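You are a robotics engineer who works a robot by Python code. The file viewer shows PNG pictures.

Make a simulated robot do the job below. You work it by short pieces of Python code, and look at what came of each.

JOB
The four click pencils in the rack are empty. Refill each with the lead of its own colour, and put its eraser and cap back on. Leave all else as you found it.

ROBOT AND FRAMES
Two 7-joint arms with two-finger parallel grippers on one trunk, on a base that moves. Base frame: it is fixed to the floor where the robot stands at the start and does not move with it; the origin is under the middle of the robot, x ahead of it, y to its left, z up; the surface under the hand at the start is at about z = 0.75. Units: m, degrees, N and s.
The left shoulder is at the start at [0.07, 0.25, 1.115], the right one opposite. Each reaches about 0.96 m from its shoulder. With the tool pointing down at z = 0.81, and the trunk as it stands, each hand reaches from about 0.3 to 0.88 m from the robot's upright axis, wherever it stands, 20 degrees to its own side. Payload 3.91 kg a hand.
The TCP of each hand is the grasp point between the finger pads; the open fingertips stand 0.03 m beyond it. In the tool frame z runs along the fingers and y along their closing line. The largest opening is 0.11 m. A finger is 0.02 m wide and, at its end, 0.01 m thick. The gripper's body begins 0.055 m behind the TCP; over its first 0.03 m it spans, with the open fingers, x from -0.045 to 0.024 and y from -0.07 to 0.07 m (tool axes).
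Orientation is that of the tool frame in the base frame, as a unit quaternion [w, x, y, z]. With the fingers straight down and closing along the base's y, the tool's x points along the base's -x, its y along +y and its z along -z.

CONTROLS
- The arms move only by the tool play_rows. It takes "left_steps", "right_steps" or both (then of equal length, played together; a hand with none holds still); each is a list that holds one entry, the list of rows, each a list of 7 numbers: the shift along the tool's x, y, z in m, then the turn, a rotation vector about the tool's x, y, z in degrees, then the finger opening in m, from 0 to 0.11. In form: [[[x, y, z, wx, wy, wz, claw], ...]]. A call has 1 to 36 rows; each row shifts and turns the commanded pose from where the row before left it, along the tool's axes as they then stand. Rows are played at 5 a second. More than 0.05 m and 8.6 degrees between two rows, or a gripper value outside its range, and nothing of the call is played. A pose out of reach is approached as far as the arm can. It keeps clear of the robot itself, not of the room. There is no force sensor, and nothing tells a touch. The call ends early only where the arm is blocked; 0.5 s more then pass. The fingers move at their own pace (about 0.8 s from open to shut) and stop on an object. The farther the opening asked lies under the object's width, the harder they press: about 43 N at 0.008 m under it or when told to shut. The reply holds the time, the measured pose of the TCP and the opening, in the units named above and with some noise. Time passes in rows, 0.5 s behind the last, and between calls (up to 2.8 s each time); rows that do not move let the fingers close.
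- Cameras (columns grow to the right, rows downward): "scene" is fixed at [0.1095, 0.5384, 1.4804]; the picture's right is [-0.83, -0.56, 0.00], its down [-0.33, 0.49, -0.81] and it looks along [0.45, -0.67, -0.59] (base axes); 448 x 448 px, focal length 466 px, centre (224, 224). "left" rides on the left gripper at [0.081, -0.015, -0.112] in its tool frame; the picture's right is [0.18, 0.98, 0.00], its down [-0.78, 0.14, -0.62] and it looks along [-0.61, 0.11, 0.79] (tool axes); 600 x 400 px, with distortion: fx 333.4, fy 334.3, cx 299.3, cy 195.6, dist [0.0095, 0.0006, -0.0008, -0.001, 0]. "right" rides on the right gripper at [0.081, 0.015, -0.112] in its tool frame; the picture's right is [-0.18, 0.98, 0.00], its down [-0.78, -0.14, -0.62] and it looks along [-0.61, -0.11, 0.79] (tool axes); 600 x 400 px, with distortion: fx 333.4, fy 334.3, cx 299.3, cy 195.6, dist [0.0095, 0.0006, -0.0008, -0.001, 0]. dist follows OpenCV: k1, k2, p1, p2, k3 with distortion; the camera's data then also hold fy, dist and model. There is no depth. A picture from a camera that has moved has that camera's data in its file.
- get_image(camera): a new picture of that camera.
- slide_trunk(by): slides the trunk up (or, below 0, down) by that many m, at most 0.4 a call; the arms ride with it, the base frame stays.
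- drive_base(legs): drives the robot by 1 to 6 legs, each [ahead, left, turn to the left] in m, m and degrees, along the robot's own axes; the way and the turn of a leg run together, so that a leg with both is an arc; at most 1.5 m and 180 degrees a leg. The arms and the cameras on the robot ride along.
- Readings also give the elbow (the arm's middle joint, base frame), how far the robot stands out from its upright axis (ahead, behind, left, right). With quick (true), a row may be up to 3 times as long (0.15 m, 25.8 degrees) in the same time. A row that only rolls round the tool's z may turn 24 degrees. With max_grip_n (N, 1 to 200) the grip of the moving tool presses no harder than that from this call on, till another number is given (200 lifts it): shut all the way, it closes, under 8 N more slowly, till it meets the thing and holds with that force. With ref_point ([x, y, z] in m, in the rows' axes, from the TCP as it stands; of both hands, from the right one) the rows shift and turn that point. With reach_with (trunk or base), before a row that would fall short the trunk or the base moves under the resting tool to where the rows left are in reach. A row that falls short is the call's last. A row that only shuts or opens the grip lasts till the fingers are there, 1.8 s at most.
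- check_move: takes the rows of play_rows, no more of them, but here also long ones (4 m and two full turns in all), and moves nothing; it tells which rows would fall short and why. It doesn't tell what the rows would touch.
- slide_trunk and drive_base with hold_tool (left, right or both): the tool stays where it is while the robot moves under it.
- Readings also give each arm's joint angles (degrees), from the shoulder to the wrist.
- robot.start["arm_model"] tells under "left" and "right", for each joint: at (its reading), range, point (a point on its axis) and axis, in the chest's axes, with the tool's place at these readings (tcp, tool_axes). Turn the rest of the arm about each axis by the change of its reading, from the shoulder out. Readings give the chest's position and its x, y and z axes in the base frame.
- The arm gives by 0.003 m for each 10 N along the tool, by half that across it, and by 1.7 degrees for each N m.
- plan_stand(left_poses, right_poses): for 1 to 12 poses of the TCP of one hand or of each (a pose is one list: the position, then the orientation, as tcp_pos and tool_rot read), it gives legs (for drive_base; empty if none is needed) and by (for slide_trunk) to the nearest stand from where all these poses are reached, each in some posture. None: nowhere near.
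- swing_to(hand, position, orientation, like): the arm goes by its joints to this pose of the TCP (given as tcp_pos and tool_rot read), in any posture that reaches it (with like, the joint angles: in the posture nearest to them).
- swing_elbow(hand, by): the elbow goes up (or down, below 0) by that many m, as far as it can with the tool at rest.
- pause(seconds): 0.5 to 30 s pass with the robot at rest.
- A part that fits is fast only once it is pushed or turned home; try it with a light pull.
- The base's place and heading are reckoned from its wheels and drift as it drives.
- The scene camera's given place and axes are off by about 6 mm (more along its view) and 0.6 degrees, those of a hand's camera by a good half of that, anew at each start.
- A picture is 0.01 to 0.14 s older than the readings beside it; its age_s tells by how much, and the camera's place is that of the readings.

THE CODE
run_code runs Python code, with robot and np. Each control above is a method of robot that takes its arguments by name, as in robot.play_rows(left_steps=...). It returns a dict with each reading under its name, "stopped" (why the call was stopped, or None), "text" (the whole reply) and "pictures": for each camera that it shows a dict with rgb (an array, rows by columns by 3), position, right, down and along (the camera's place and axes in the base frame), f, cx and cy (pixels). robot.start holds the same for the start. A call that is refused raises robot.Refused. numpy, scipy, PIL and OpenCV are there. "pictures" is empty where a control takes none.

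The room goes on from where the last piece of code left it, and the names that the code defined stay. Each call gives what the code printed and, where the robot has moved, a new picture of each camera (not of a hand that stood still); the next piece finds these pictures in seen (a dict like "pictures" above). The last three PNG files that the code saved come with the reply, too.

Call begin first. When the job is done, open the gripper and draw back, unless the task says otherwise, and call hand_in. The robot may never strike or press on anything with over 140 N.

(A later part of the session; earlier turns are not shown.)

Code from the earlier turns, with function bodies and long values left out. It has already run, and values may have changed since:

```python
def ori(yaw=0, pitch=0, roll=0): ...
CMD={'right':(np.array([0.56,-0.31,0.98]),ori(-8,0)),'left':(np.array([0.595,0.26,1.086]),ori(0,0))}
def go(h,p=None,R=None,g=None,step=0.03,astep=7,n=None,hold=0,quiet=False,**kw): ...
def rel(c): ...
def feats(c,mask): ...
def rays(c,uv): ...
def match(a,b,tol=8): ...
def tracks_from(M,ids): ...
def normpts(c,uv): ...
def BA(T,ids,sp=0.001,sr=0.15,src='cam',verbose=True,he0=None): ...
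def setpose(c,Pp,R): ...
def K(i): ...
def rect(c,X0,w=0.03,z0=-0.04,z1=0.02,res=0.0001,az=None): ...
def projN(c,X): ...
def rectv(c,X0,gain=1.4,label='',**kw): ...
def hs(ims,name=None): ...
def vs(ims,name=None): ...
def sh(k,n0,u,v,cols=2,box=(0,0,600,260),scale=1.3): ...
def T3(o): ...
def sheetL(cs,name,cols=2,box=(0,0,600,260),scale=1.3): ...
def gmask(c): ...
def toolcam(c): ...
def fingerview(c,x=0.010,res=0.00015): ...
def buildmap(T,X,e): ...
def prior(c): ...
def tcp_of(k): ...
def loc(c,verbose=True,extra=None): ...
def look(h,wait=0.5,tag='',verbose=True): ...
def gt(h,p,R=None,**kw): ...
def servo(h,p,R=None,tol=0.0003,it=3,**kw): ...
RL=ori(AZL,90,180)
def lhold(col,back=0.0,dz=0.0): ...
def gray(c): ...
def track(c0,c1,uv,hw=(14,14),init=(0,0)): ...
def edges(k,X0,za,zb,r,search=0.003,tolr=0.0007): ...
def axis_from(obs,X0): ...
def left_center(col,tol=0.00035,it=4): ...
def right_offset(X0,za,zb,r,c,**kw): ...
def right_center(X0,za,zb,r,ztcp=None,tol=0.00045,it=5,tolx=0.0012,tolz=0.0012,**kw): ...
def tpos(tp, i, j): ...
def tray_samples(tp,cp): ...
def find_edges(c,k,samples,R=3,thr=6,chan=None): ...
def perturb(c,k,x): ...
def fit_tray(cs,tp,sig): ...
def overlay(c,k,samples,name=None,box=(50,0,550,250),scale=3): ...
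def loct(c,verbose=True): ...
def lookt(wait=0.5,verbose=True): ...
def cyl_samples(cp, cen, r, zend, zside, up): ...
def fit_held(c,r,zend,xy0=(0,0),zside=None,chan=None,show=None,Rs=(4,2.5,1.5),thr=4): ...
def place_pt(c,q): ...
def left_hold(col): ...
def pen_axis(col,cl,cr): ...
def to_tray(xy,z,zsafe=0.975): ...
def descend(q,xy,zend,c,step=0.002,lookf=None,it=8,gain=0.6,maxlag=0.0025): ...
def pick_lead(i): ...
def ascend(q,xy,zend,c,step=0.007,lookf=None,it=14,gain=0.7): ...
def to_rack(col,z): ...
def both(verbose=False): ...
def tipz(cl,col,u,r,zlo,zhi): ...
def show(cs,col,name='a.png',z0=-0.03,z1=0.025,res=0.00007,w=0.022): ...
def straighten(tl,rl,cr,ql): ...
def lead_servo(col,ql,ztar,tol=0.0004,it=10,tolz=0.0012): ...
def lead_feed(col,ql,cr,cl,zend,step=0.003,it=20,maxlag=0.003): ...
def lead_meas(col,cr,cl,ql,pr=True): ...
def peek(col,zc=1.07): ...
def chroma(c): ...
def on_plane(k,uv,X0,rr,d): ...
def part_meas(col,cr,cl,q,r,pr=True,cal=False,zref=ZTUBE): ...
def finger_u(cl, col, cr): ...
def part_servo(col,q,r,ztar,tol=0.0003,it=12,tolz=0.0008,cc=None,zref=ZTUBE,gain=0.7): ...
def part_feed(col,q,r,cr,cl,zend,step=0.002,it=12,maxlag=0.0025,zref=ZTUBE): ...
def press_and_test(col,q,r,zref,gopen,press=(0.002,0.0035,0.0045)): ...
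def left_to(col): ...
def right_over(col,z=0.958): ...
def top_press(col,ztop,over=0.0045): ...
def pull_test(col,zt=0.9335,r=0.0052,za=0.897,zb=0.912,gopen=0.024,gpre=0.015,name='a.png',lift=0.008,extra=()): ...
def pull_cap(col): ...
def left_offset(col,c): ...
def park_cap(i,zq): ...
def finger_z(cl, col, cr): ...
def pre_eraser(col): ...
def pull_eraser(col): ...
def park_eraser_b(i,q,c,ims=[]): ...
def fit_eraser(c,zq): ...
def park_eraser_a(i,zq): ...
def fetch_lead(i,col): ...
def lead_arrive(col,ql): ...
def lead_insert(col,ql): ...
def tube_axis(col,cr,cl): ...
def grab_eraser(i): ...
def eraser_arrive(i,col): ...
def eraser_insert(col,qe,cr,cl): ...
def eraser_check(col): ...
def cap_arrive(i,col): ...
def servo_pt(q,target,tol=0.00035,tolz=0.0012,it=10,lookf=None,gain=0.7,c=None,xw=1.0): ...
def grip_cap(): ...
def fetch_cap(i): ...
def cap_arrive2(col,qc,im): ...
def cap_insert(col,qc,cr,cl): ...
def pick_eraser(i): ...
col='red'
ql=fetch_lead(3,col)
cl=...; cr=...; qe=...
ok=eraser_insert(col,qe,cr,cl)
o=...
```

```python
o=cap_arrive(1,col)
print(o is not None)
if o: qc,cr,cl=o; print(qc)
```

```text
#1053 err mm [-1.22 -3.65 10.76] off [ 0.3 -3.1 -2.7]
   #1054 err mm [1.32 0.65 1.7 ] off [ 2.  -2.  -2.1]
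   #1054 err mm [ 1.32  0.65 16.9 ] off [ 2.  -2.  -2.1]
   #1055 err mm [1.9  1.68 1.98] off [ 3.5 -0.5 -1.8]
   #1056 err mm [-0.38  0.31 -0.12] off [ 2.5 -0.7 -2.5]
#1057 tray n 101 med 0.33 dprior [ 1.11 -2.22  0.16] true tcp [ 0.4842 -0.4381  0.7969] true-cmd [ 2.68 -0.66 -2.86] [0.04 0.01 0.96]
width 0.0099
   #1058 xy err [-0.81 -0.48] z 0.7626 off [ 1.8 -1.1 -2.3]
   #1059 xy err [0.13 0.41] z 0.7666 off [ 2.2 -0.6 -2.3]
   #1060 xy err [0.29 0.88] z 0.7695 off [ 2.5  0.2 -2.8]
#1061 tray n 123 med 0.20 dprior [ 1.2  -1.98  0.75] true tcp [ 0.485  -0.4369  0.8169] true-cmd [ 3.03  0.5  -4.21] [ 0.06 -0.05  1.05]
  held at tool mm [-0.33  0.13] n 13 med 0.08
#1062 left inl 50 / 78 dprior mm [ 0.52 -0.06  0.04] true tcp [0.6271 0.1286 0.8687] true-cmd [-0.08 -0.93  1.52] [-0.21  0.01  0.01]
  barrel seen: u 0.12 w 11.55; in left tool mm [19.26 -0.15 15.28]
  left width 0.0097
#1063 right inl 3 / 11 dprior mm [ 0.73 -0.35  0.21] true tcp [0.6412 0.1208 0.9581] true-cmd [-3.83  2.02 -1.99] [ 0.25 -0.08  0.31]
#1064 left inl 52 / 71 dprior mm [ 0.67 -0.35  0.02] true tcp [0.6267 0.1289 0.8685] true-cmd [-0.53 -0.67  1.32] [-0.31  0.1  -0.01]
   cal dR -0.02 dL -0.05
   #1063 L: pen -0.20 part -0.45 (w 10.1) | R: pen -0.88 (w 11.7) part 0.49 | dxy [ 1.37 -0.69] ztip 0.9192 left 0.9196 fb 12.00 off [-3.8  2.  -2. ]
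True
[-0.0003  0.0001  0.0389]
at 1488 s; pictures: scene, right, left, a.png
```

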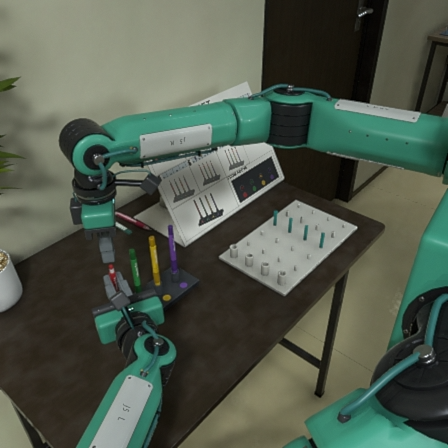

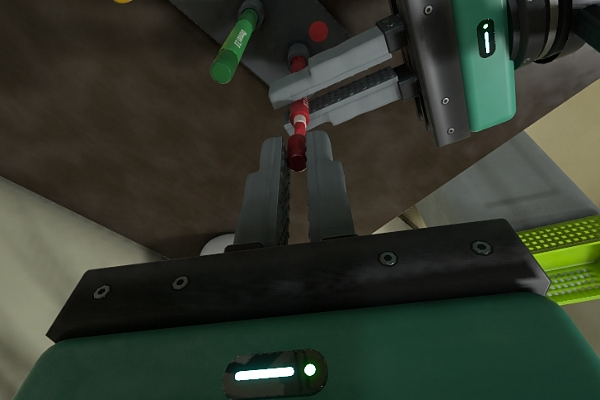

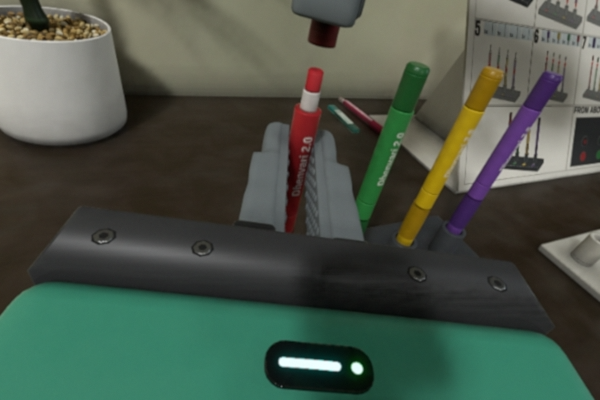

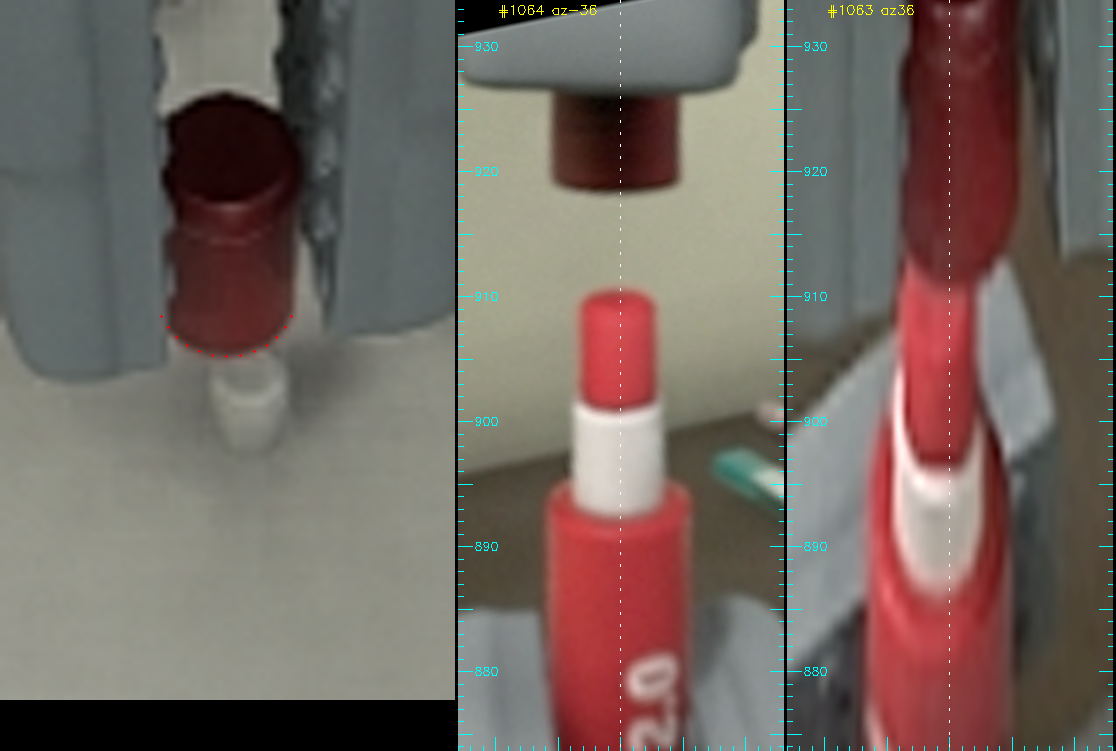

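```python
cr,cl,ok=part_servo(col,qc,0.0052,0.916,tol=0.0009,tolz=0.0015,cc=(cr,cl),zref=0.9005,it=5)
print('servo',ok)
ok=cap_insert(col,qc,cr,cl)
print('insert',ok)
if ok:
    cp=top_press(col,0.9139); o=pull_test(col,extra=(cp,))
```

```text
#1063 L: pen -0.20 part -0.45 (w 10.1) | R: pen -0.88 (w 11.7) part 0.49 | dxy [ 1.37 -0.69] ztip 0.9192 left 0.9196 fb 12.00 off [-3.8  2.  -2. ]
   #1065 L: pen -0.03 part -0.18 (w 10.2) | R: pen -0.80 (w 11.6) part -0.59 | dxy [ 0.31 -0.04] ztip 0.9168 left 0.9171 fb 13.27 off [-3.7  2.3 -2. ]
servo True
   #1065 L: pen -0.03 part -0.18 (w 10.2) | R: pen -0.80 (w 11.6) part -0.59 | dxy [ 0.31 -0.04] ztip 0.9168 left 0.9171 fb 13.27 off [-3.7  2.3 -2. ]
   #1067 L: pen -0.18 part -0.23 (w 10.2) | R: pen -0.88 (w 11.5) part -0.17 | dxy [ 0.64 -0.41] ztip 0.9133 left 0.9133 fb 13.17 off [-3.2  1.9 -1.9]
   #1069 L: pen -0.00 part -0.15 (w 10.2) | R: pen -0.83 (w 11.5) part -0.68 | dxy [ 0.25 -0.  ] ztip 0.9121 left 0.9112 fb 13.25 off [-3.1  2.  -2.1]
   #1071 L: pen -0.23 part -0.43 (w 10.2) | R: pen -0.90 (w 11.4) part -1.43 | dxy [-0.28  0.45] ztip 0.9079 left 0.9077 fb 13.37 off [-3.7  2.5 -3.3]
   #1073 L: pen -0.63 part -0.20 (w 10.2) | R: pen -0.85 (w 11.4) part -0.86 | dxy [-0.37 -0.25] ztip 0.9059 left 0.9057 fb 13.25 off [-3.6  2.2 -2.3]
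   #1075 L: pen -0.35 part -0.20 (w 10.2) | R: pen -1.03 (w 11.4) part -0.96 | dxy [-0.07 -0.13] ztip 0.9040 left nan fb 13.30 off [-3.9  2.1 -2.1]
   #1077 L: pen -0.45 part -0.03 (w 10.2) | R: pen -1.03 (w 11.3) part -0.39 | dxy [ 0.18 -0.65] ztip 0.9016 left nan fb 13.17 off [-3.4  1.7 -2.5]
   #1079 L: pen -0.65 part -0.83 (w 0.0) | R: pen -1.20 (w 11.6) part -1.25 | dxy [0.1  0.14] ztip 0.8996 left nan fb 13.17 off [-3.7  2.  -2.5]
   #1081 L: pen -0.38 part 0.22 (w 0.0) | R: pen -0.98 (w 11.4) part -0.50 | dxy [-0.1  -0.66] ztip 0.8980 left nan fb 13.17 off [-3.5  1.3 -2.1]
   #1083 L: pen -0.68 part -0.73 (w 0.0) | R: pen -0.63 (w 11.5) part -0.78 | dxy [-0.09  0.12] ztip 0.8951 left nan fb 13.17 off [-3.3  1.4 -2.9]
   #1085 L: pen -0.78 part -1.08 (w 0.0) | R: pen -1.05 (w 11.4) part -1.24 | dxy [0.1 0.3] ztip 0.8938 left nan fb 13.17 off [-3.4  2.1 -3.3]
   #1087 L: pen -0.65 part -1.08 (w 0.0) | R: pen -1.00 (w 11.4) part -1.29 | dxy [0.12 0.44] ztip 0.8935 left nan fb 13.17 off [-3.7  2.  -1.1]
insert True
   press: tip z 0.9144 lag 3.3 mm [-0.  -0.2]
   press: tip z 0.9143 lag 5.0 mm [-0.9 -0.1]
axis [0.6384 0.1212]
#1099 right inl 4 / 12 dprior mm [ 0.36 -0.37  0.12] true tcp [0.6393 0.1207 0.937 ] true-cmd [-3.23  2.43 -1.55] [-0.1   0.14  0.3 ]
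  part seen: u 0.35 w 10.40 s 0.217; in right tool mm [ 0.26  0.55 32.5 ]
#1100 right inl 5 / 14 dprior mm [0.29 0.05 0.11] true tcp [0.639  0.1197 0.9343] true-cmd [-3.05  1.25 -1.41] [-0.03  0.18  0.28]
  part seen: u 0.25 w 10.40 s 0.236; in right tool mm [-0.63  1.18 29.84]
#1101 right inl 4 / 8 dprior mm [ 0.29 -0.28  0.1 ] true tcp [0.6393 0.1212 0.9329] true-cmd [-2.51  1.88 -2.13] [-0.06  0.15  0.28]
  part seen: u 0.50 w 10.40 s 0.263; in right tool mm [ 0.69  0.07 28.45]
at 1538 s; pictures: scene, right, left, b.png, a.png
```

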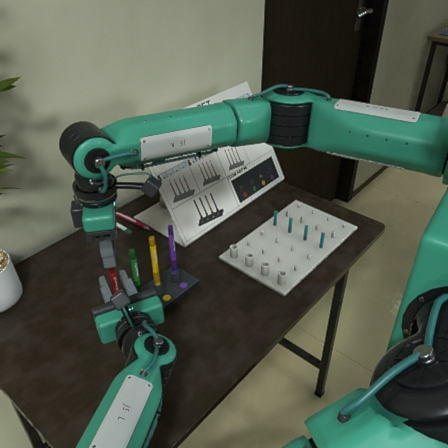

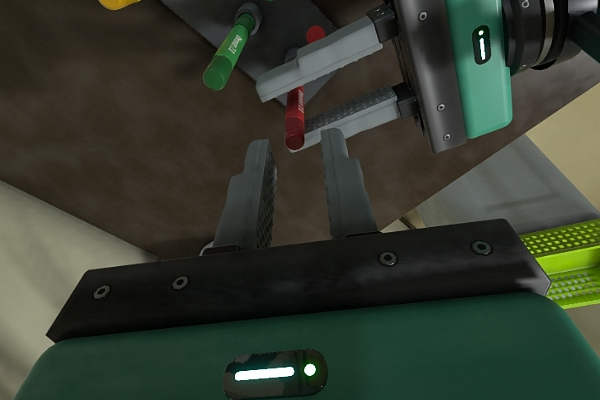

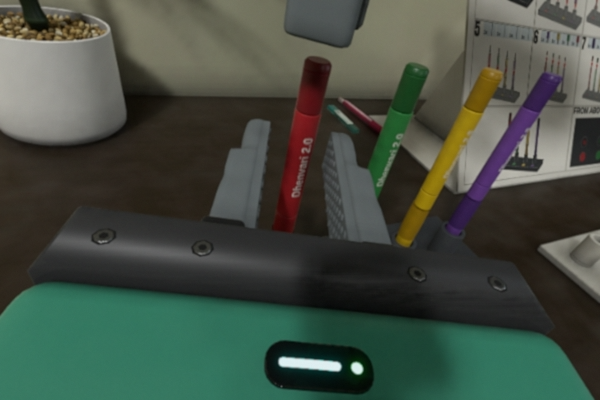

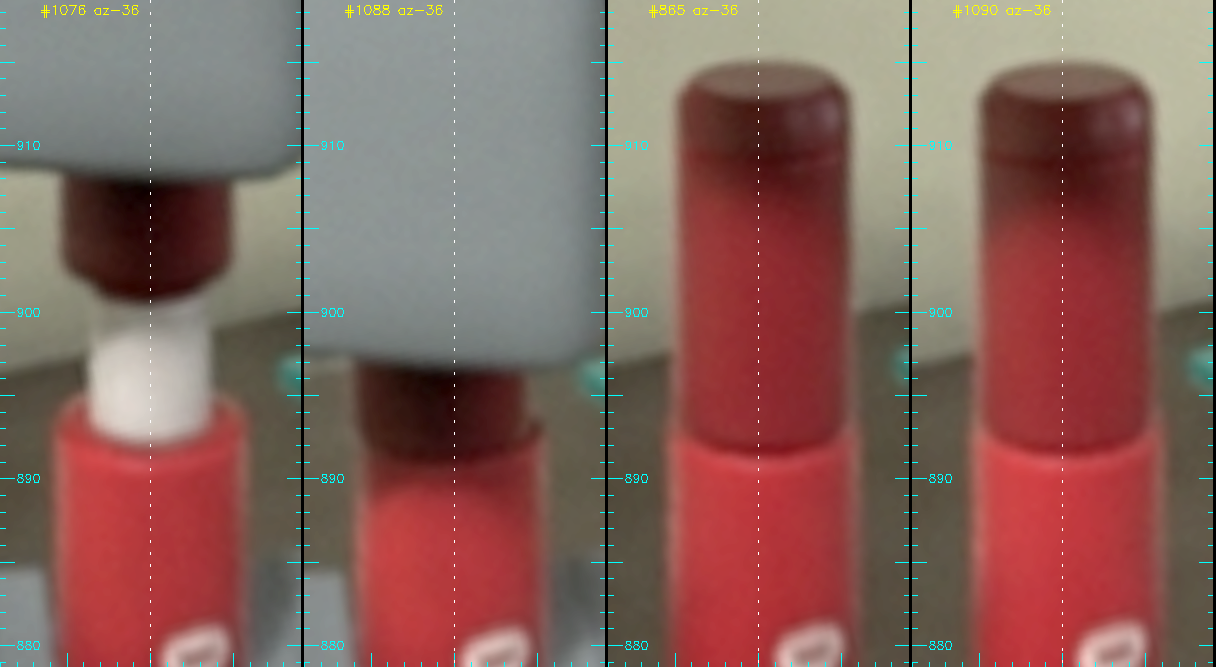

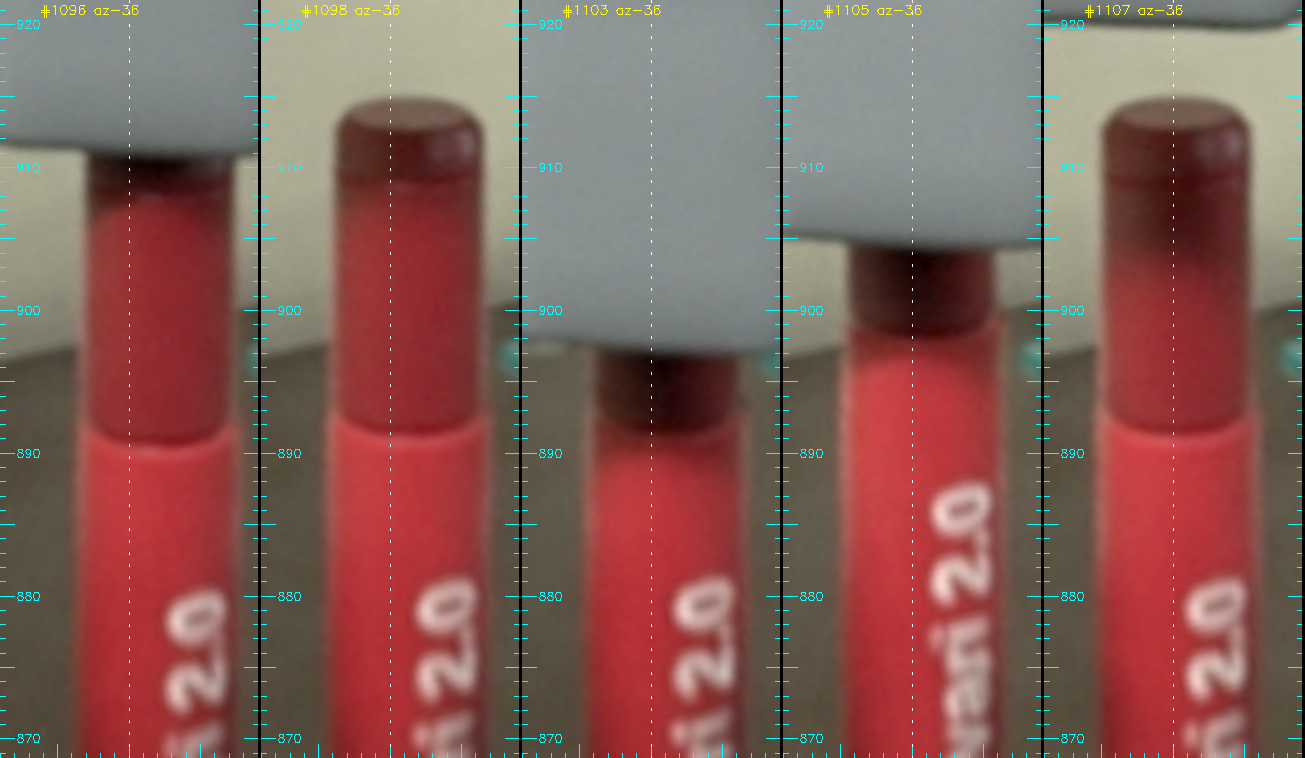

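```python
print(CMD['right'][0],CMD['left'][0])
go('right',CMD['right'][0]+[0,0,0.07])
go('left',CMD['left'][0]-RL[:,2]*0.08,g=0.028,step=0.015)
print(CMD['right'][0],CMD['left'][0])
```

```text
[0.6418 0.1193 0.9591] [0.6272 0.1295 0.8672]
right cmd [0.6418 0.1193 1.0291] err mm [-5.4  2.2 -2.8] rot err [-0.11 -0.04  0.28] w 0.024 t 1538.7
left cmd [0.5579 0.1695 0.8672] err mm [-1.2  0.8  2.7] rot err [-0.39  0.1   0.08] w 0.0279 t 1540.2
[0.6418 0.1193 1.0291] [0.5579 0.1695 0.8672]
at 1540 s; pictures: scene, right, left
```

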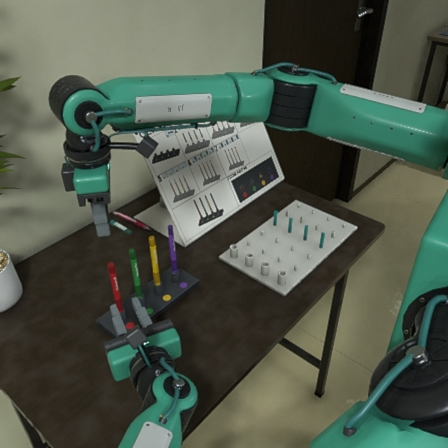

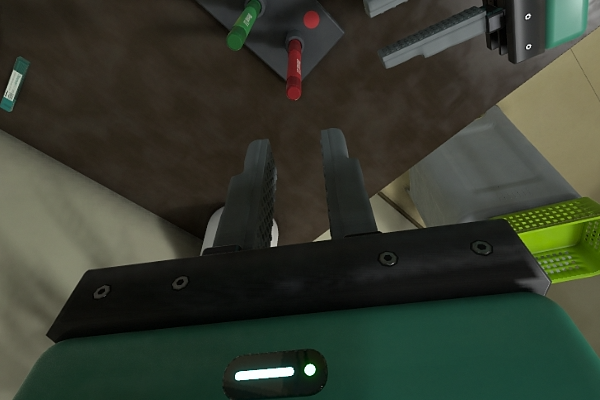

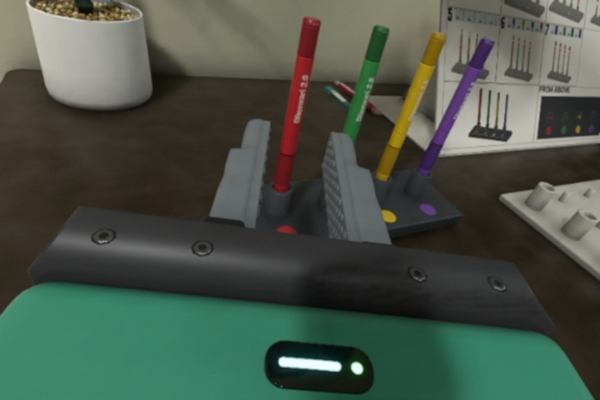

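```python
go('left',CMD['left'][0]+[-0.03,0.04,0.10],step=0.02)
go('right',np.array([0.52,-0.10,1.05]),ori(20,0))
go('right',np.array([0.50,-0.36,1.00]),ori(0,0),g=0.11)
go('left',CMD['left'][0],g=0.11)
from PIL import Image
r=robot.get_image(camera='right')['pictures']['right']['rgb']
l=robot.get_image(camera='left')['pictures']['left']['rgb']
s=robot.get_image(camera='scene')['pictures']['scene']['rgb']
s0=robot.start['pictures']['scene']['rgb']
def up(a,k): return np.array(Image.fromarray(a).resize((a.shape[1]*k,a.shape[0]*k),Image.LANCZOS))
Image.fromarray(np.hstack([up(s0[70:380,0:400],2),up(s[70:380,0:400],2)])).save('a.png')
Image.fromarray(up(r[0:260],2)).save('b.png')
```

```text
left cmd [0.5279 0.2095 0.9672] err mm [-2.5 -0.4  1.4] rot err [-0.31  0.08  0.  ] w 0.0279 t 1541.8
right cmd [ 0.52 -0.1   1.05] err mm [-1.1  1.2 -1.4] rot err [-0.02  0.11  0.51] w 0.024 t 1544.2
right cmd [ 0.5  -0.36  1.  ] err mm [ 0.3 -0.6 -5.7] rot err [ 0.23 -0.11  0.69] w 0.11 t 1546.5
left cmd [0.5279 0.2095 0.9672] err mm [-1.9 -1.9  2.1] rot err [-0.23  0.06 -0.08] w 0.1102 t 1548.0
at 1548 s; pictures: scene, right, left, a.png, b.png
```

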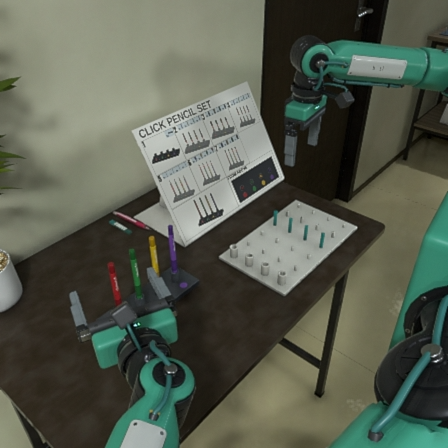

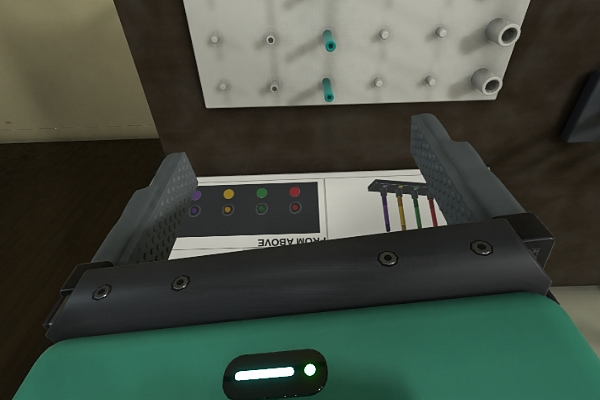

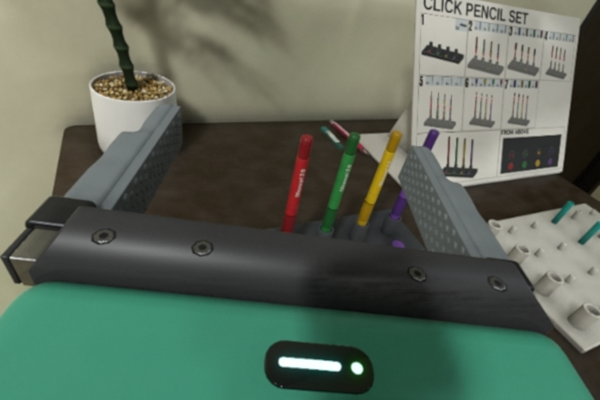

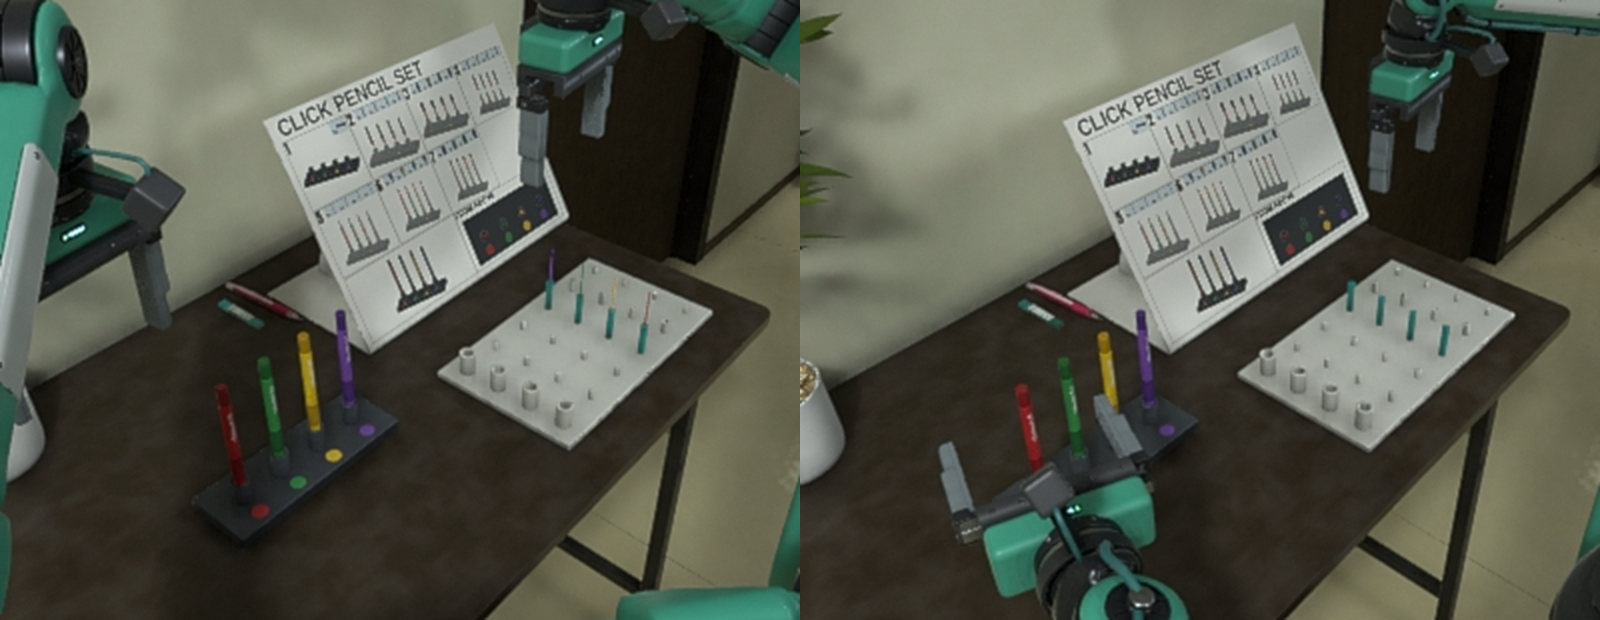

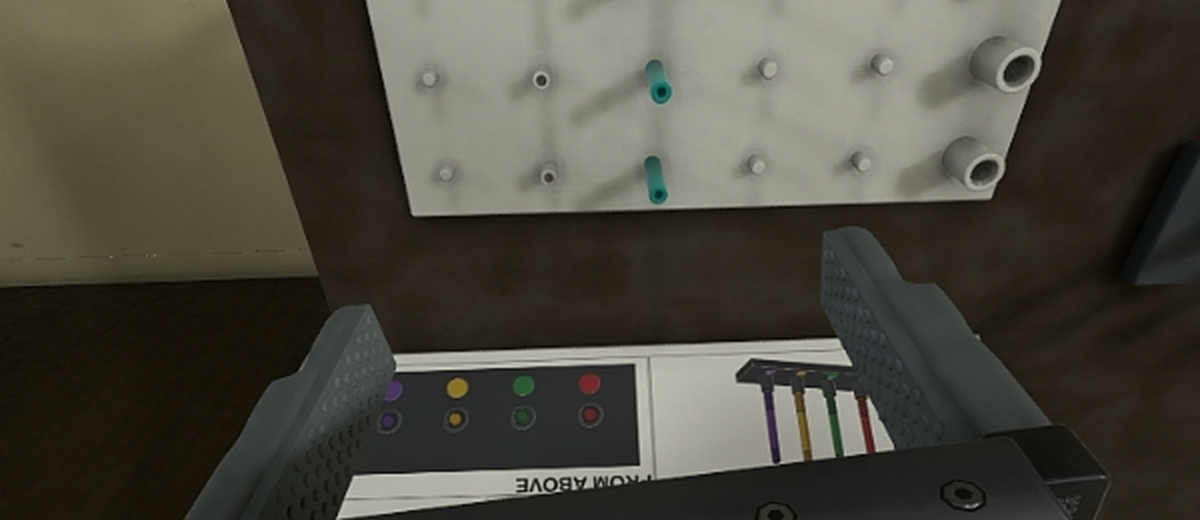

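```python
go('left',CMD['left'][0]+[-0.02,0.14,0.03],step=0.025)
robot.pause(seconds=1.5)
s=robot.get_image(camera='scene')['pictures']['scene']['rgb']
Image.fromarray(np.hstack([up(s0[200:360,70:230],4),up(s[200:360,70:230],4)])).save('a.png')
```

```text
left cmd [0.5079 0.3495 0.9972] err mm [-2.1 -1.5  1.8] rot err [-0.16  0.04  0.16] w 0.1102 t 1549.8
at 1551 s; pictures: scene, left, a.png
```

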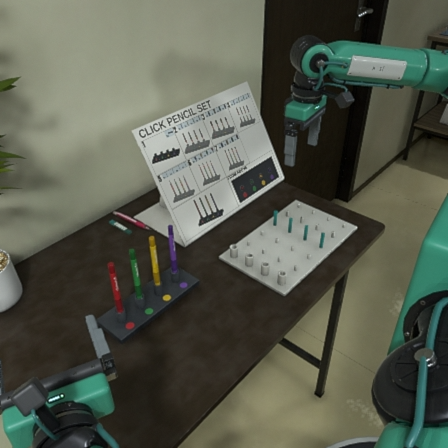

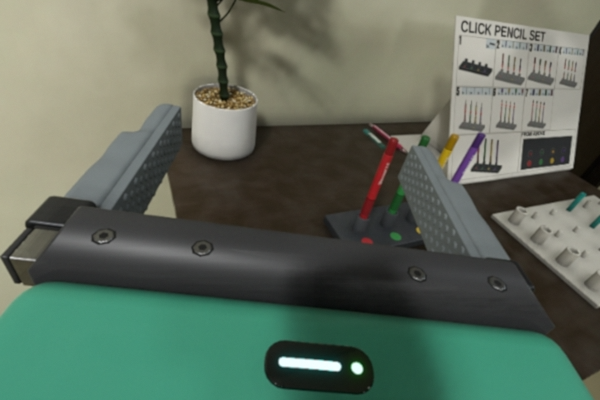

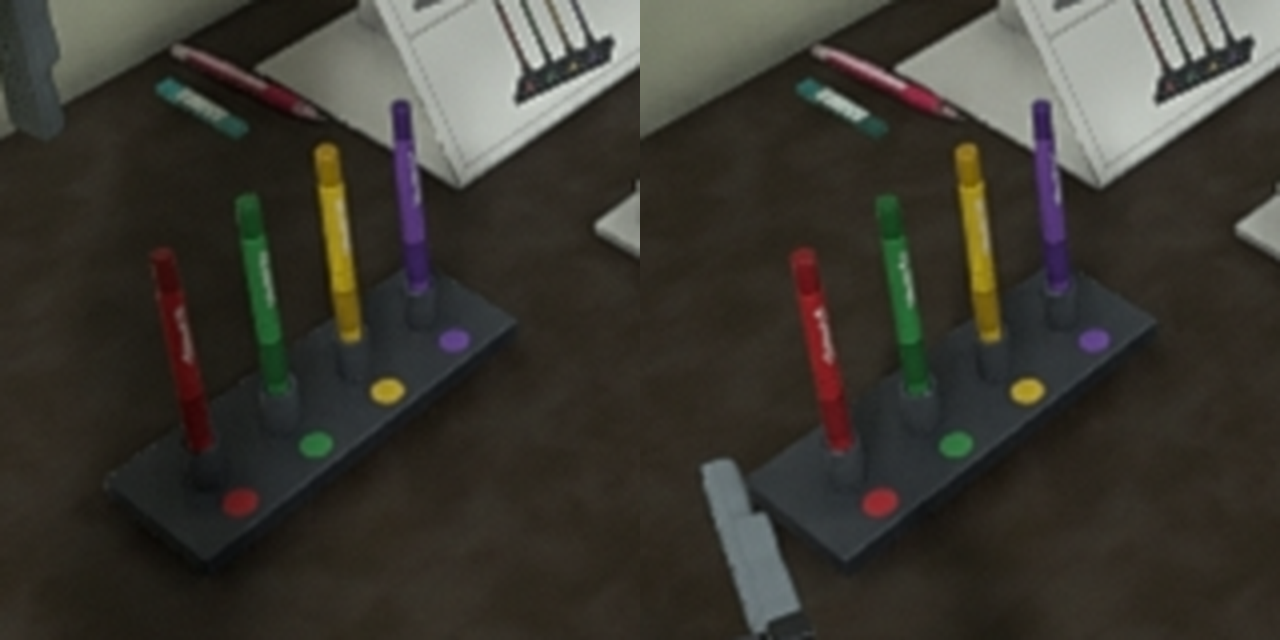

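Request:
hand_in()

```text
Handed in.
```

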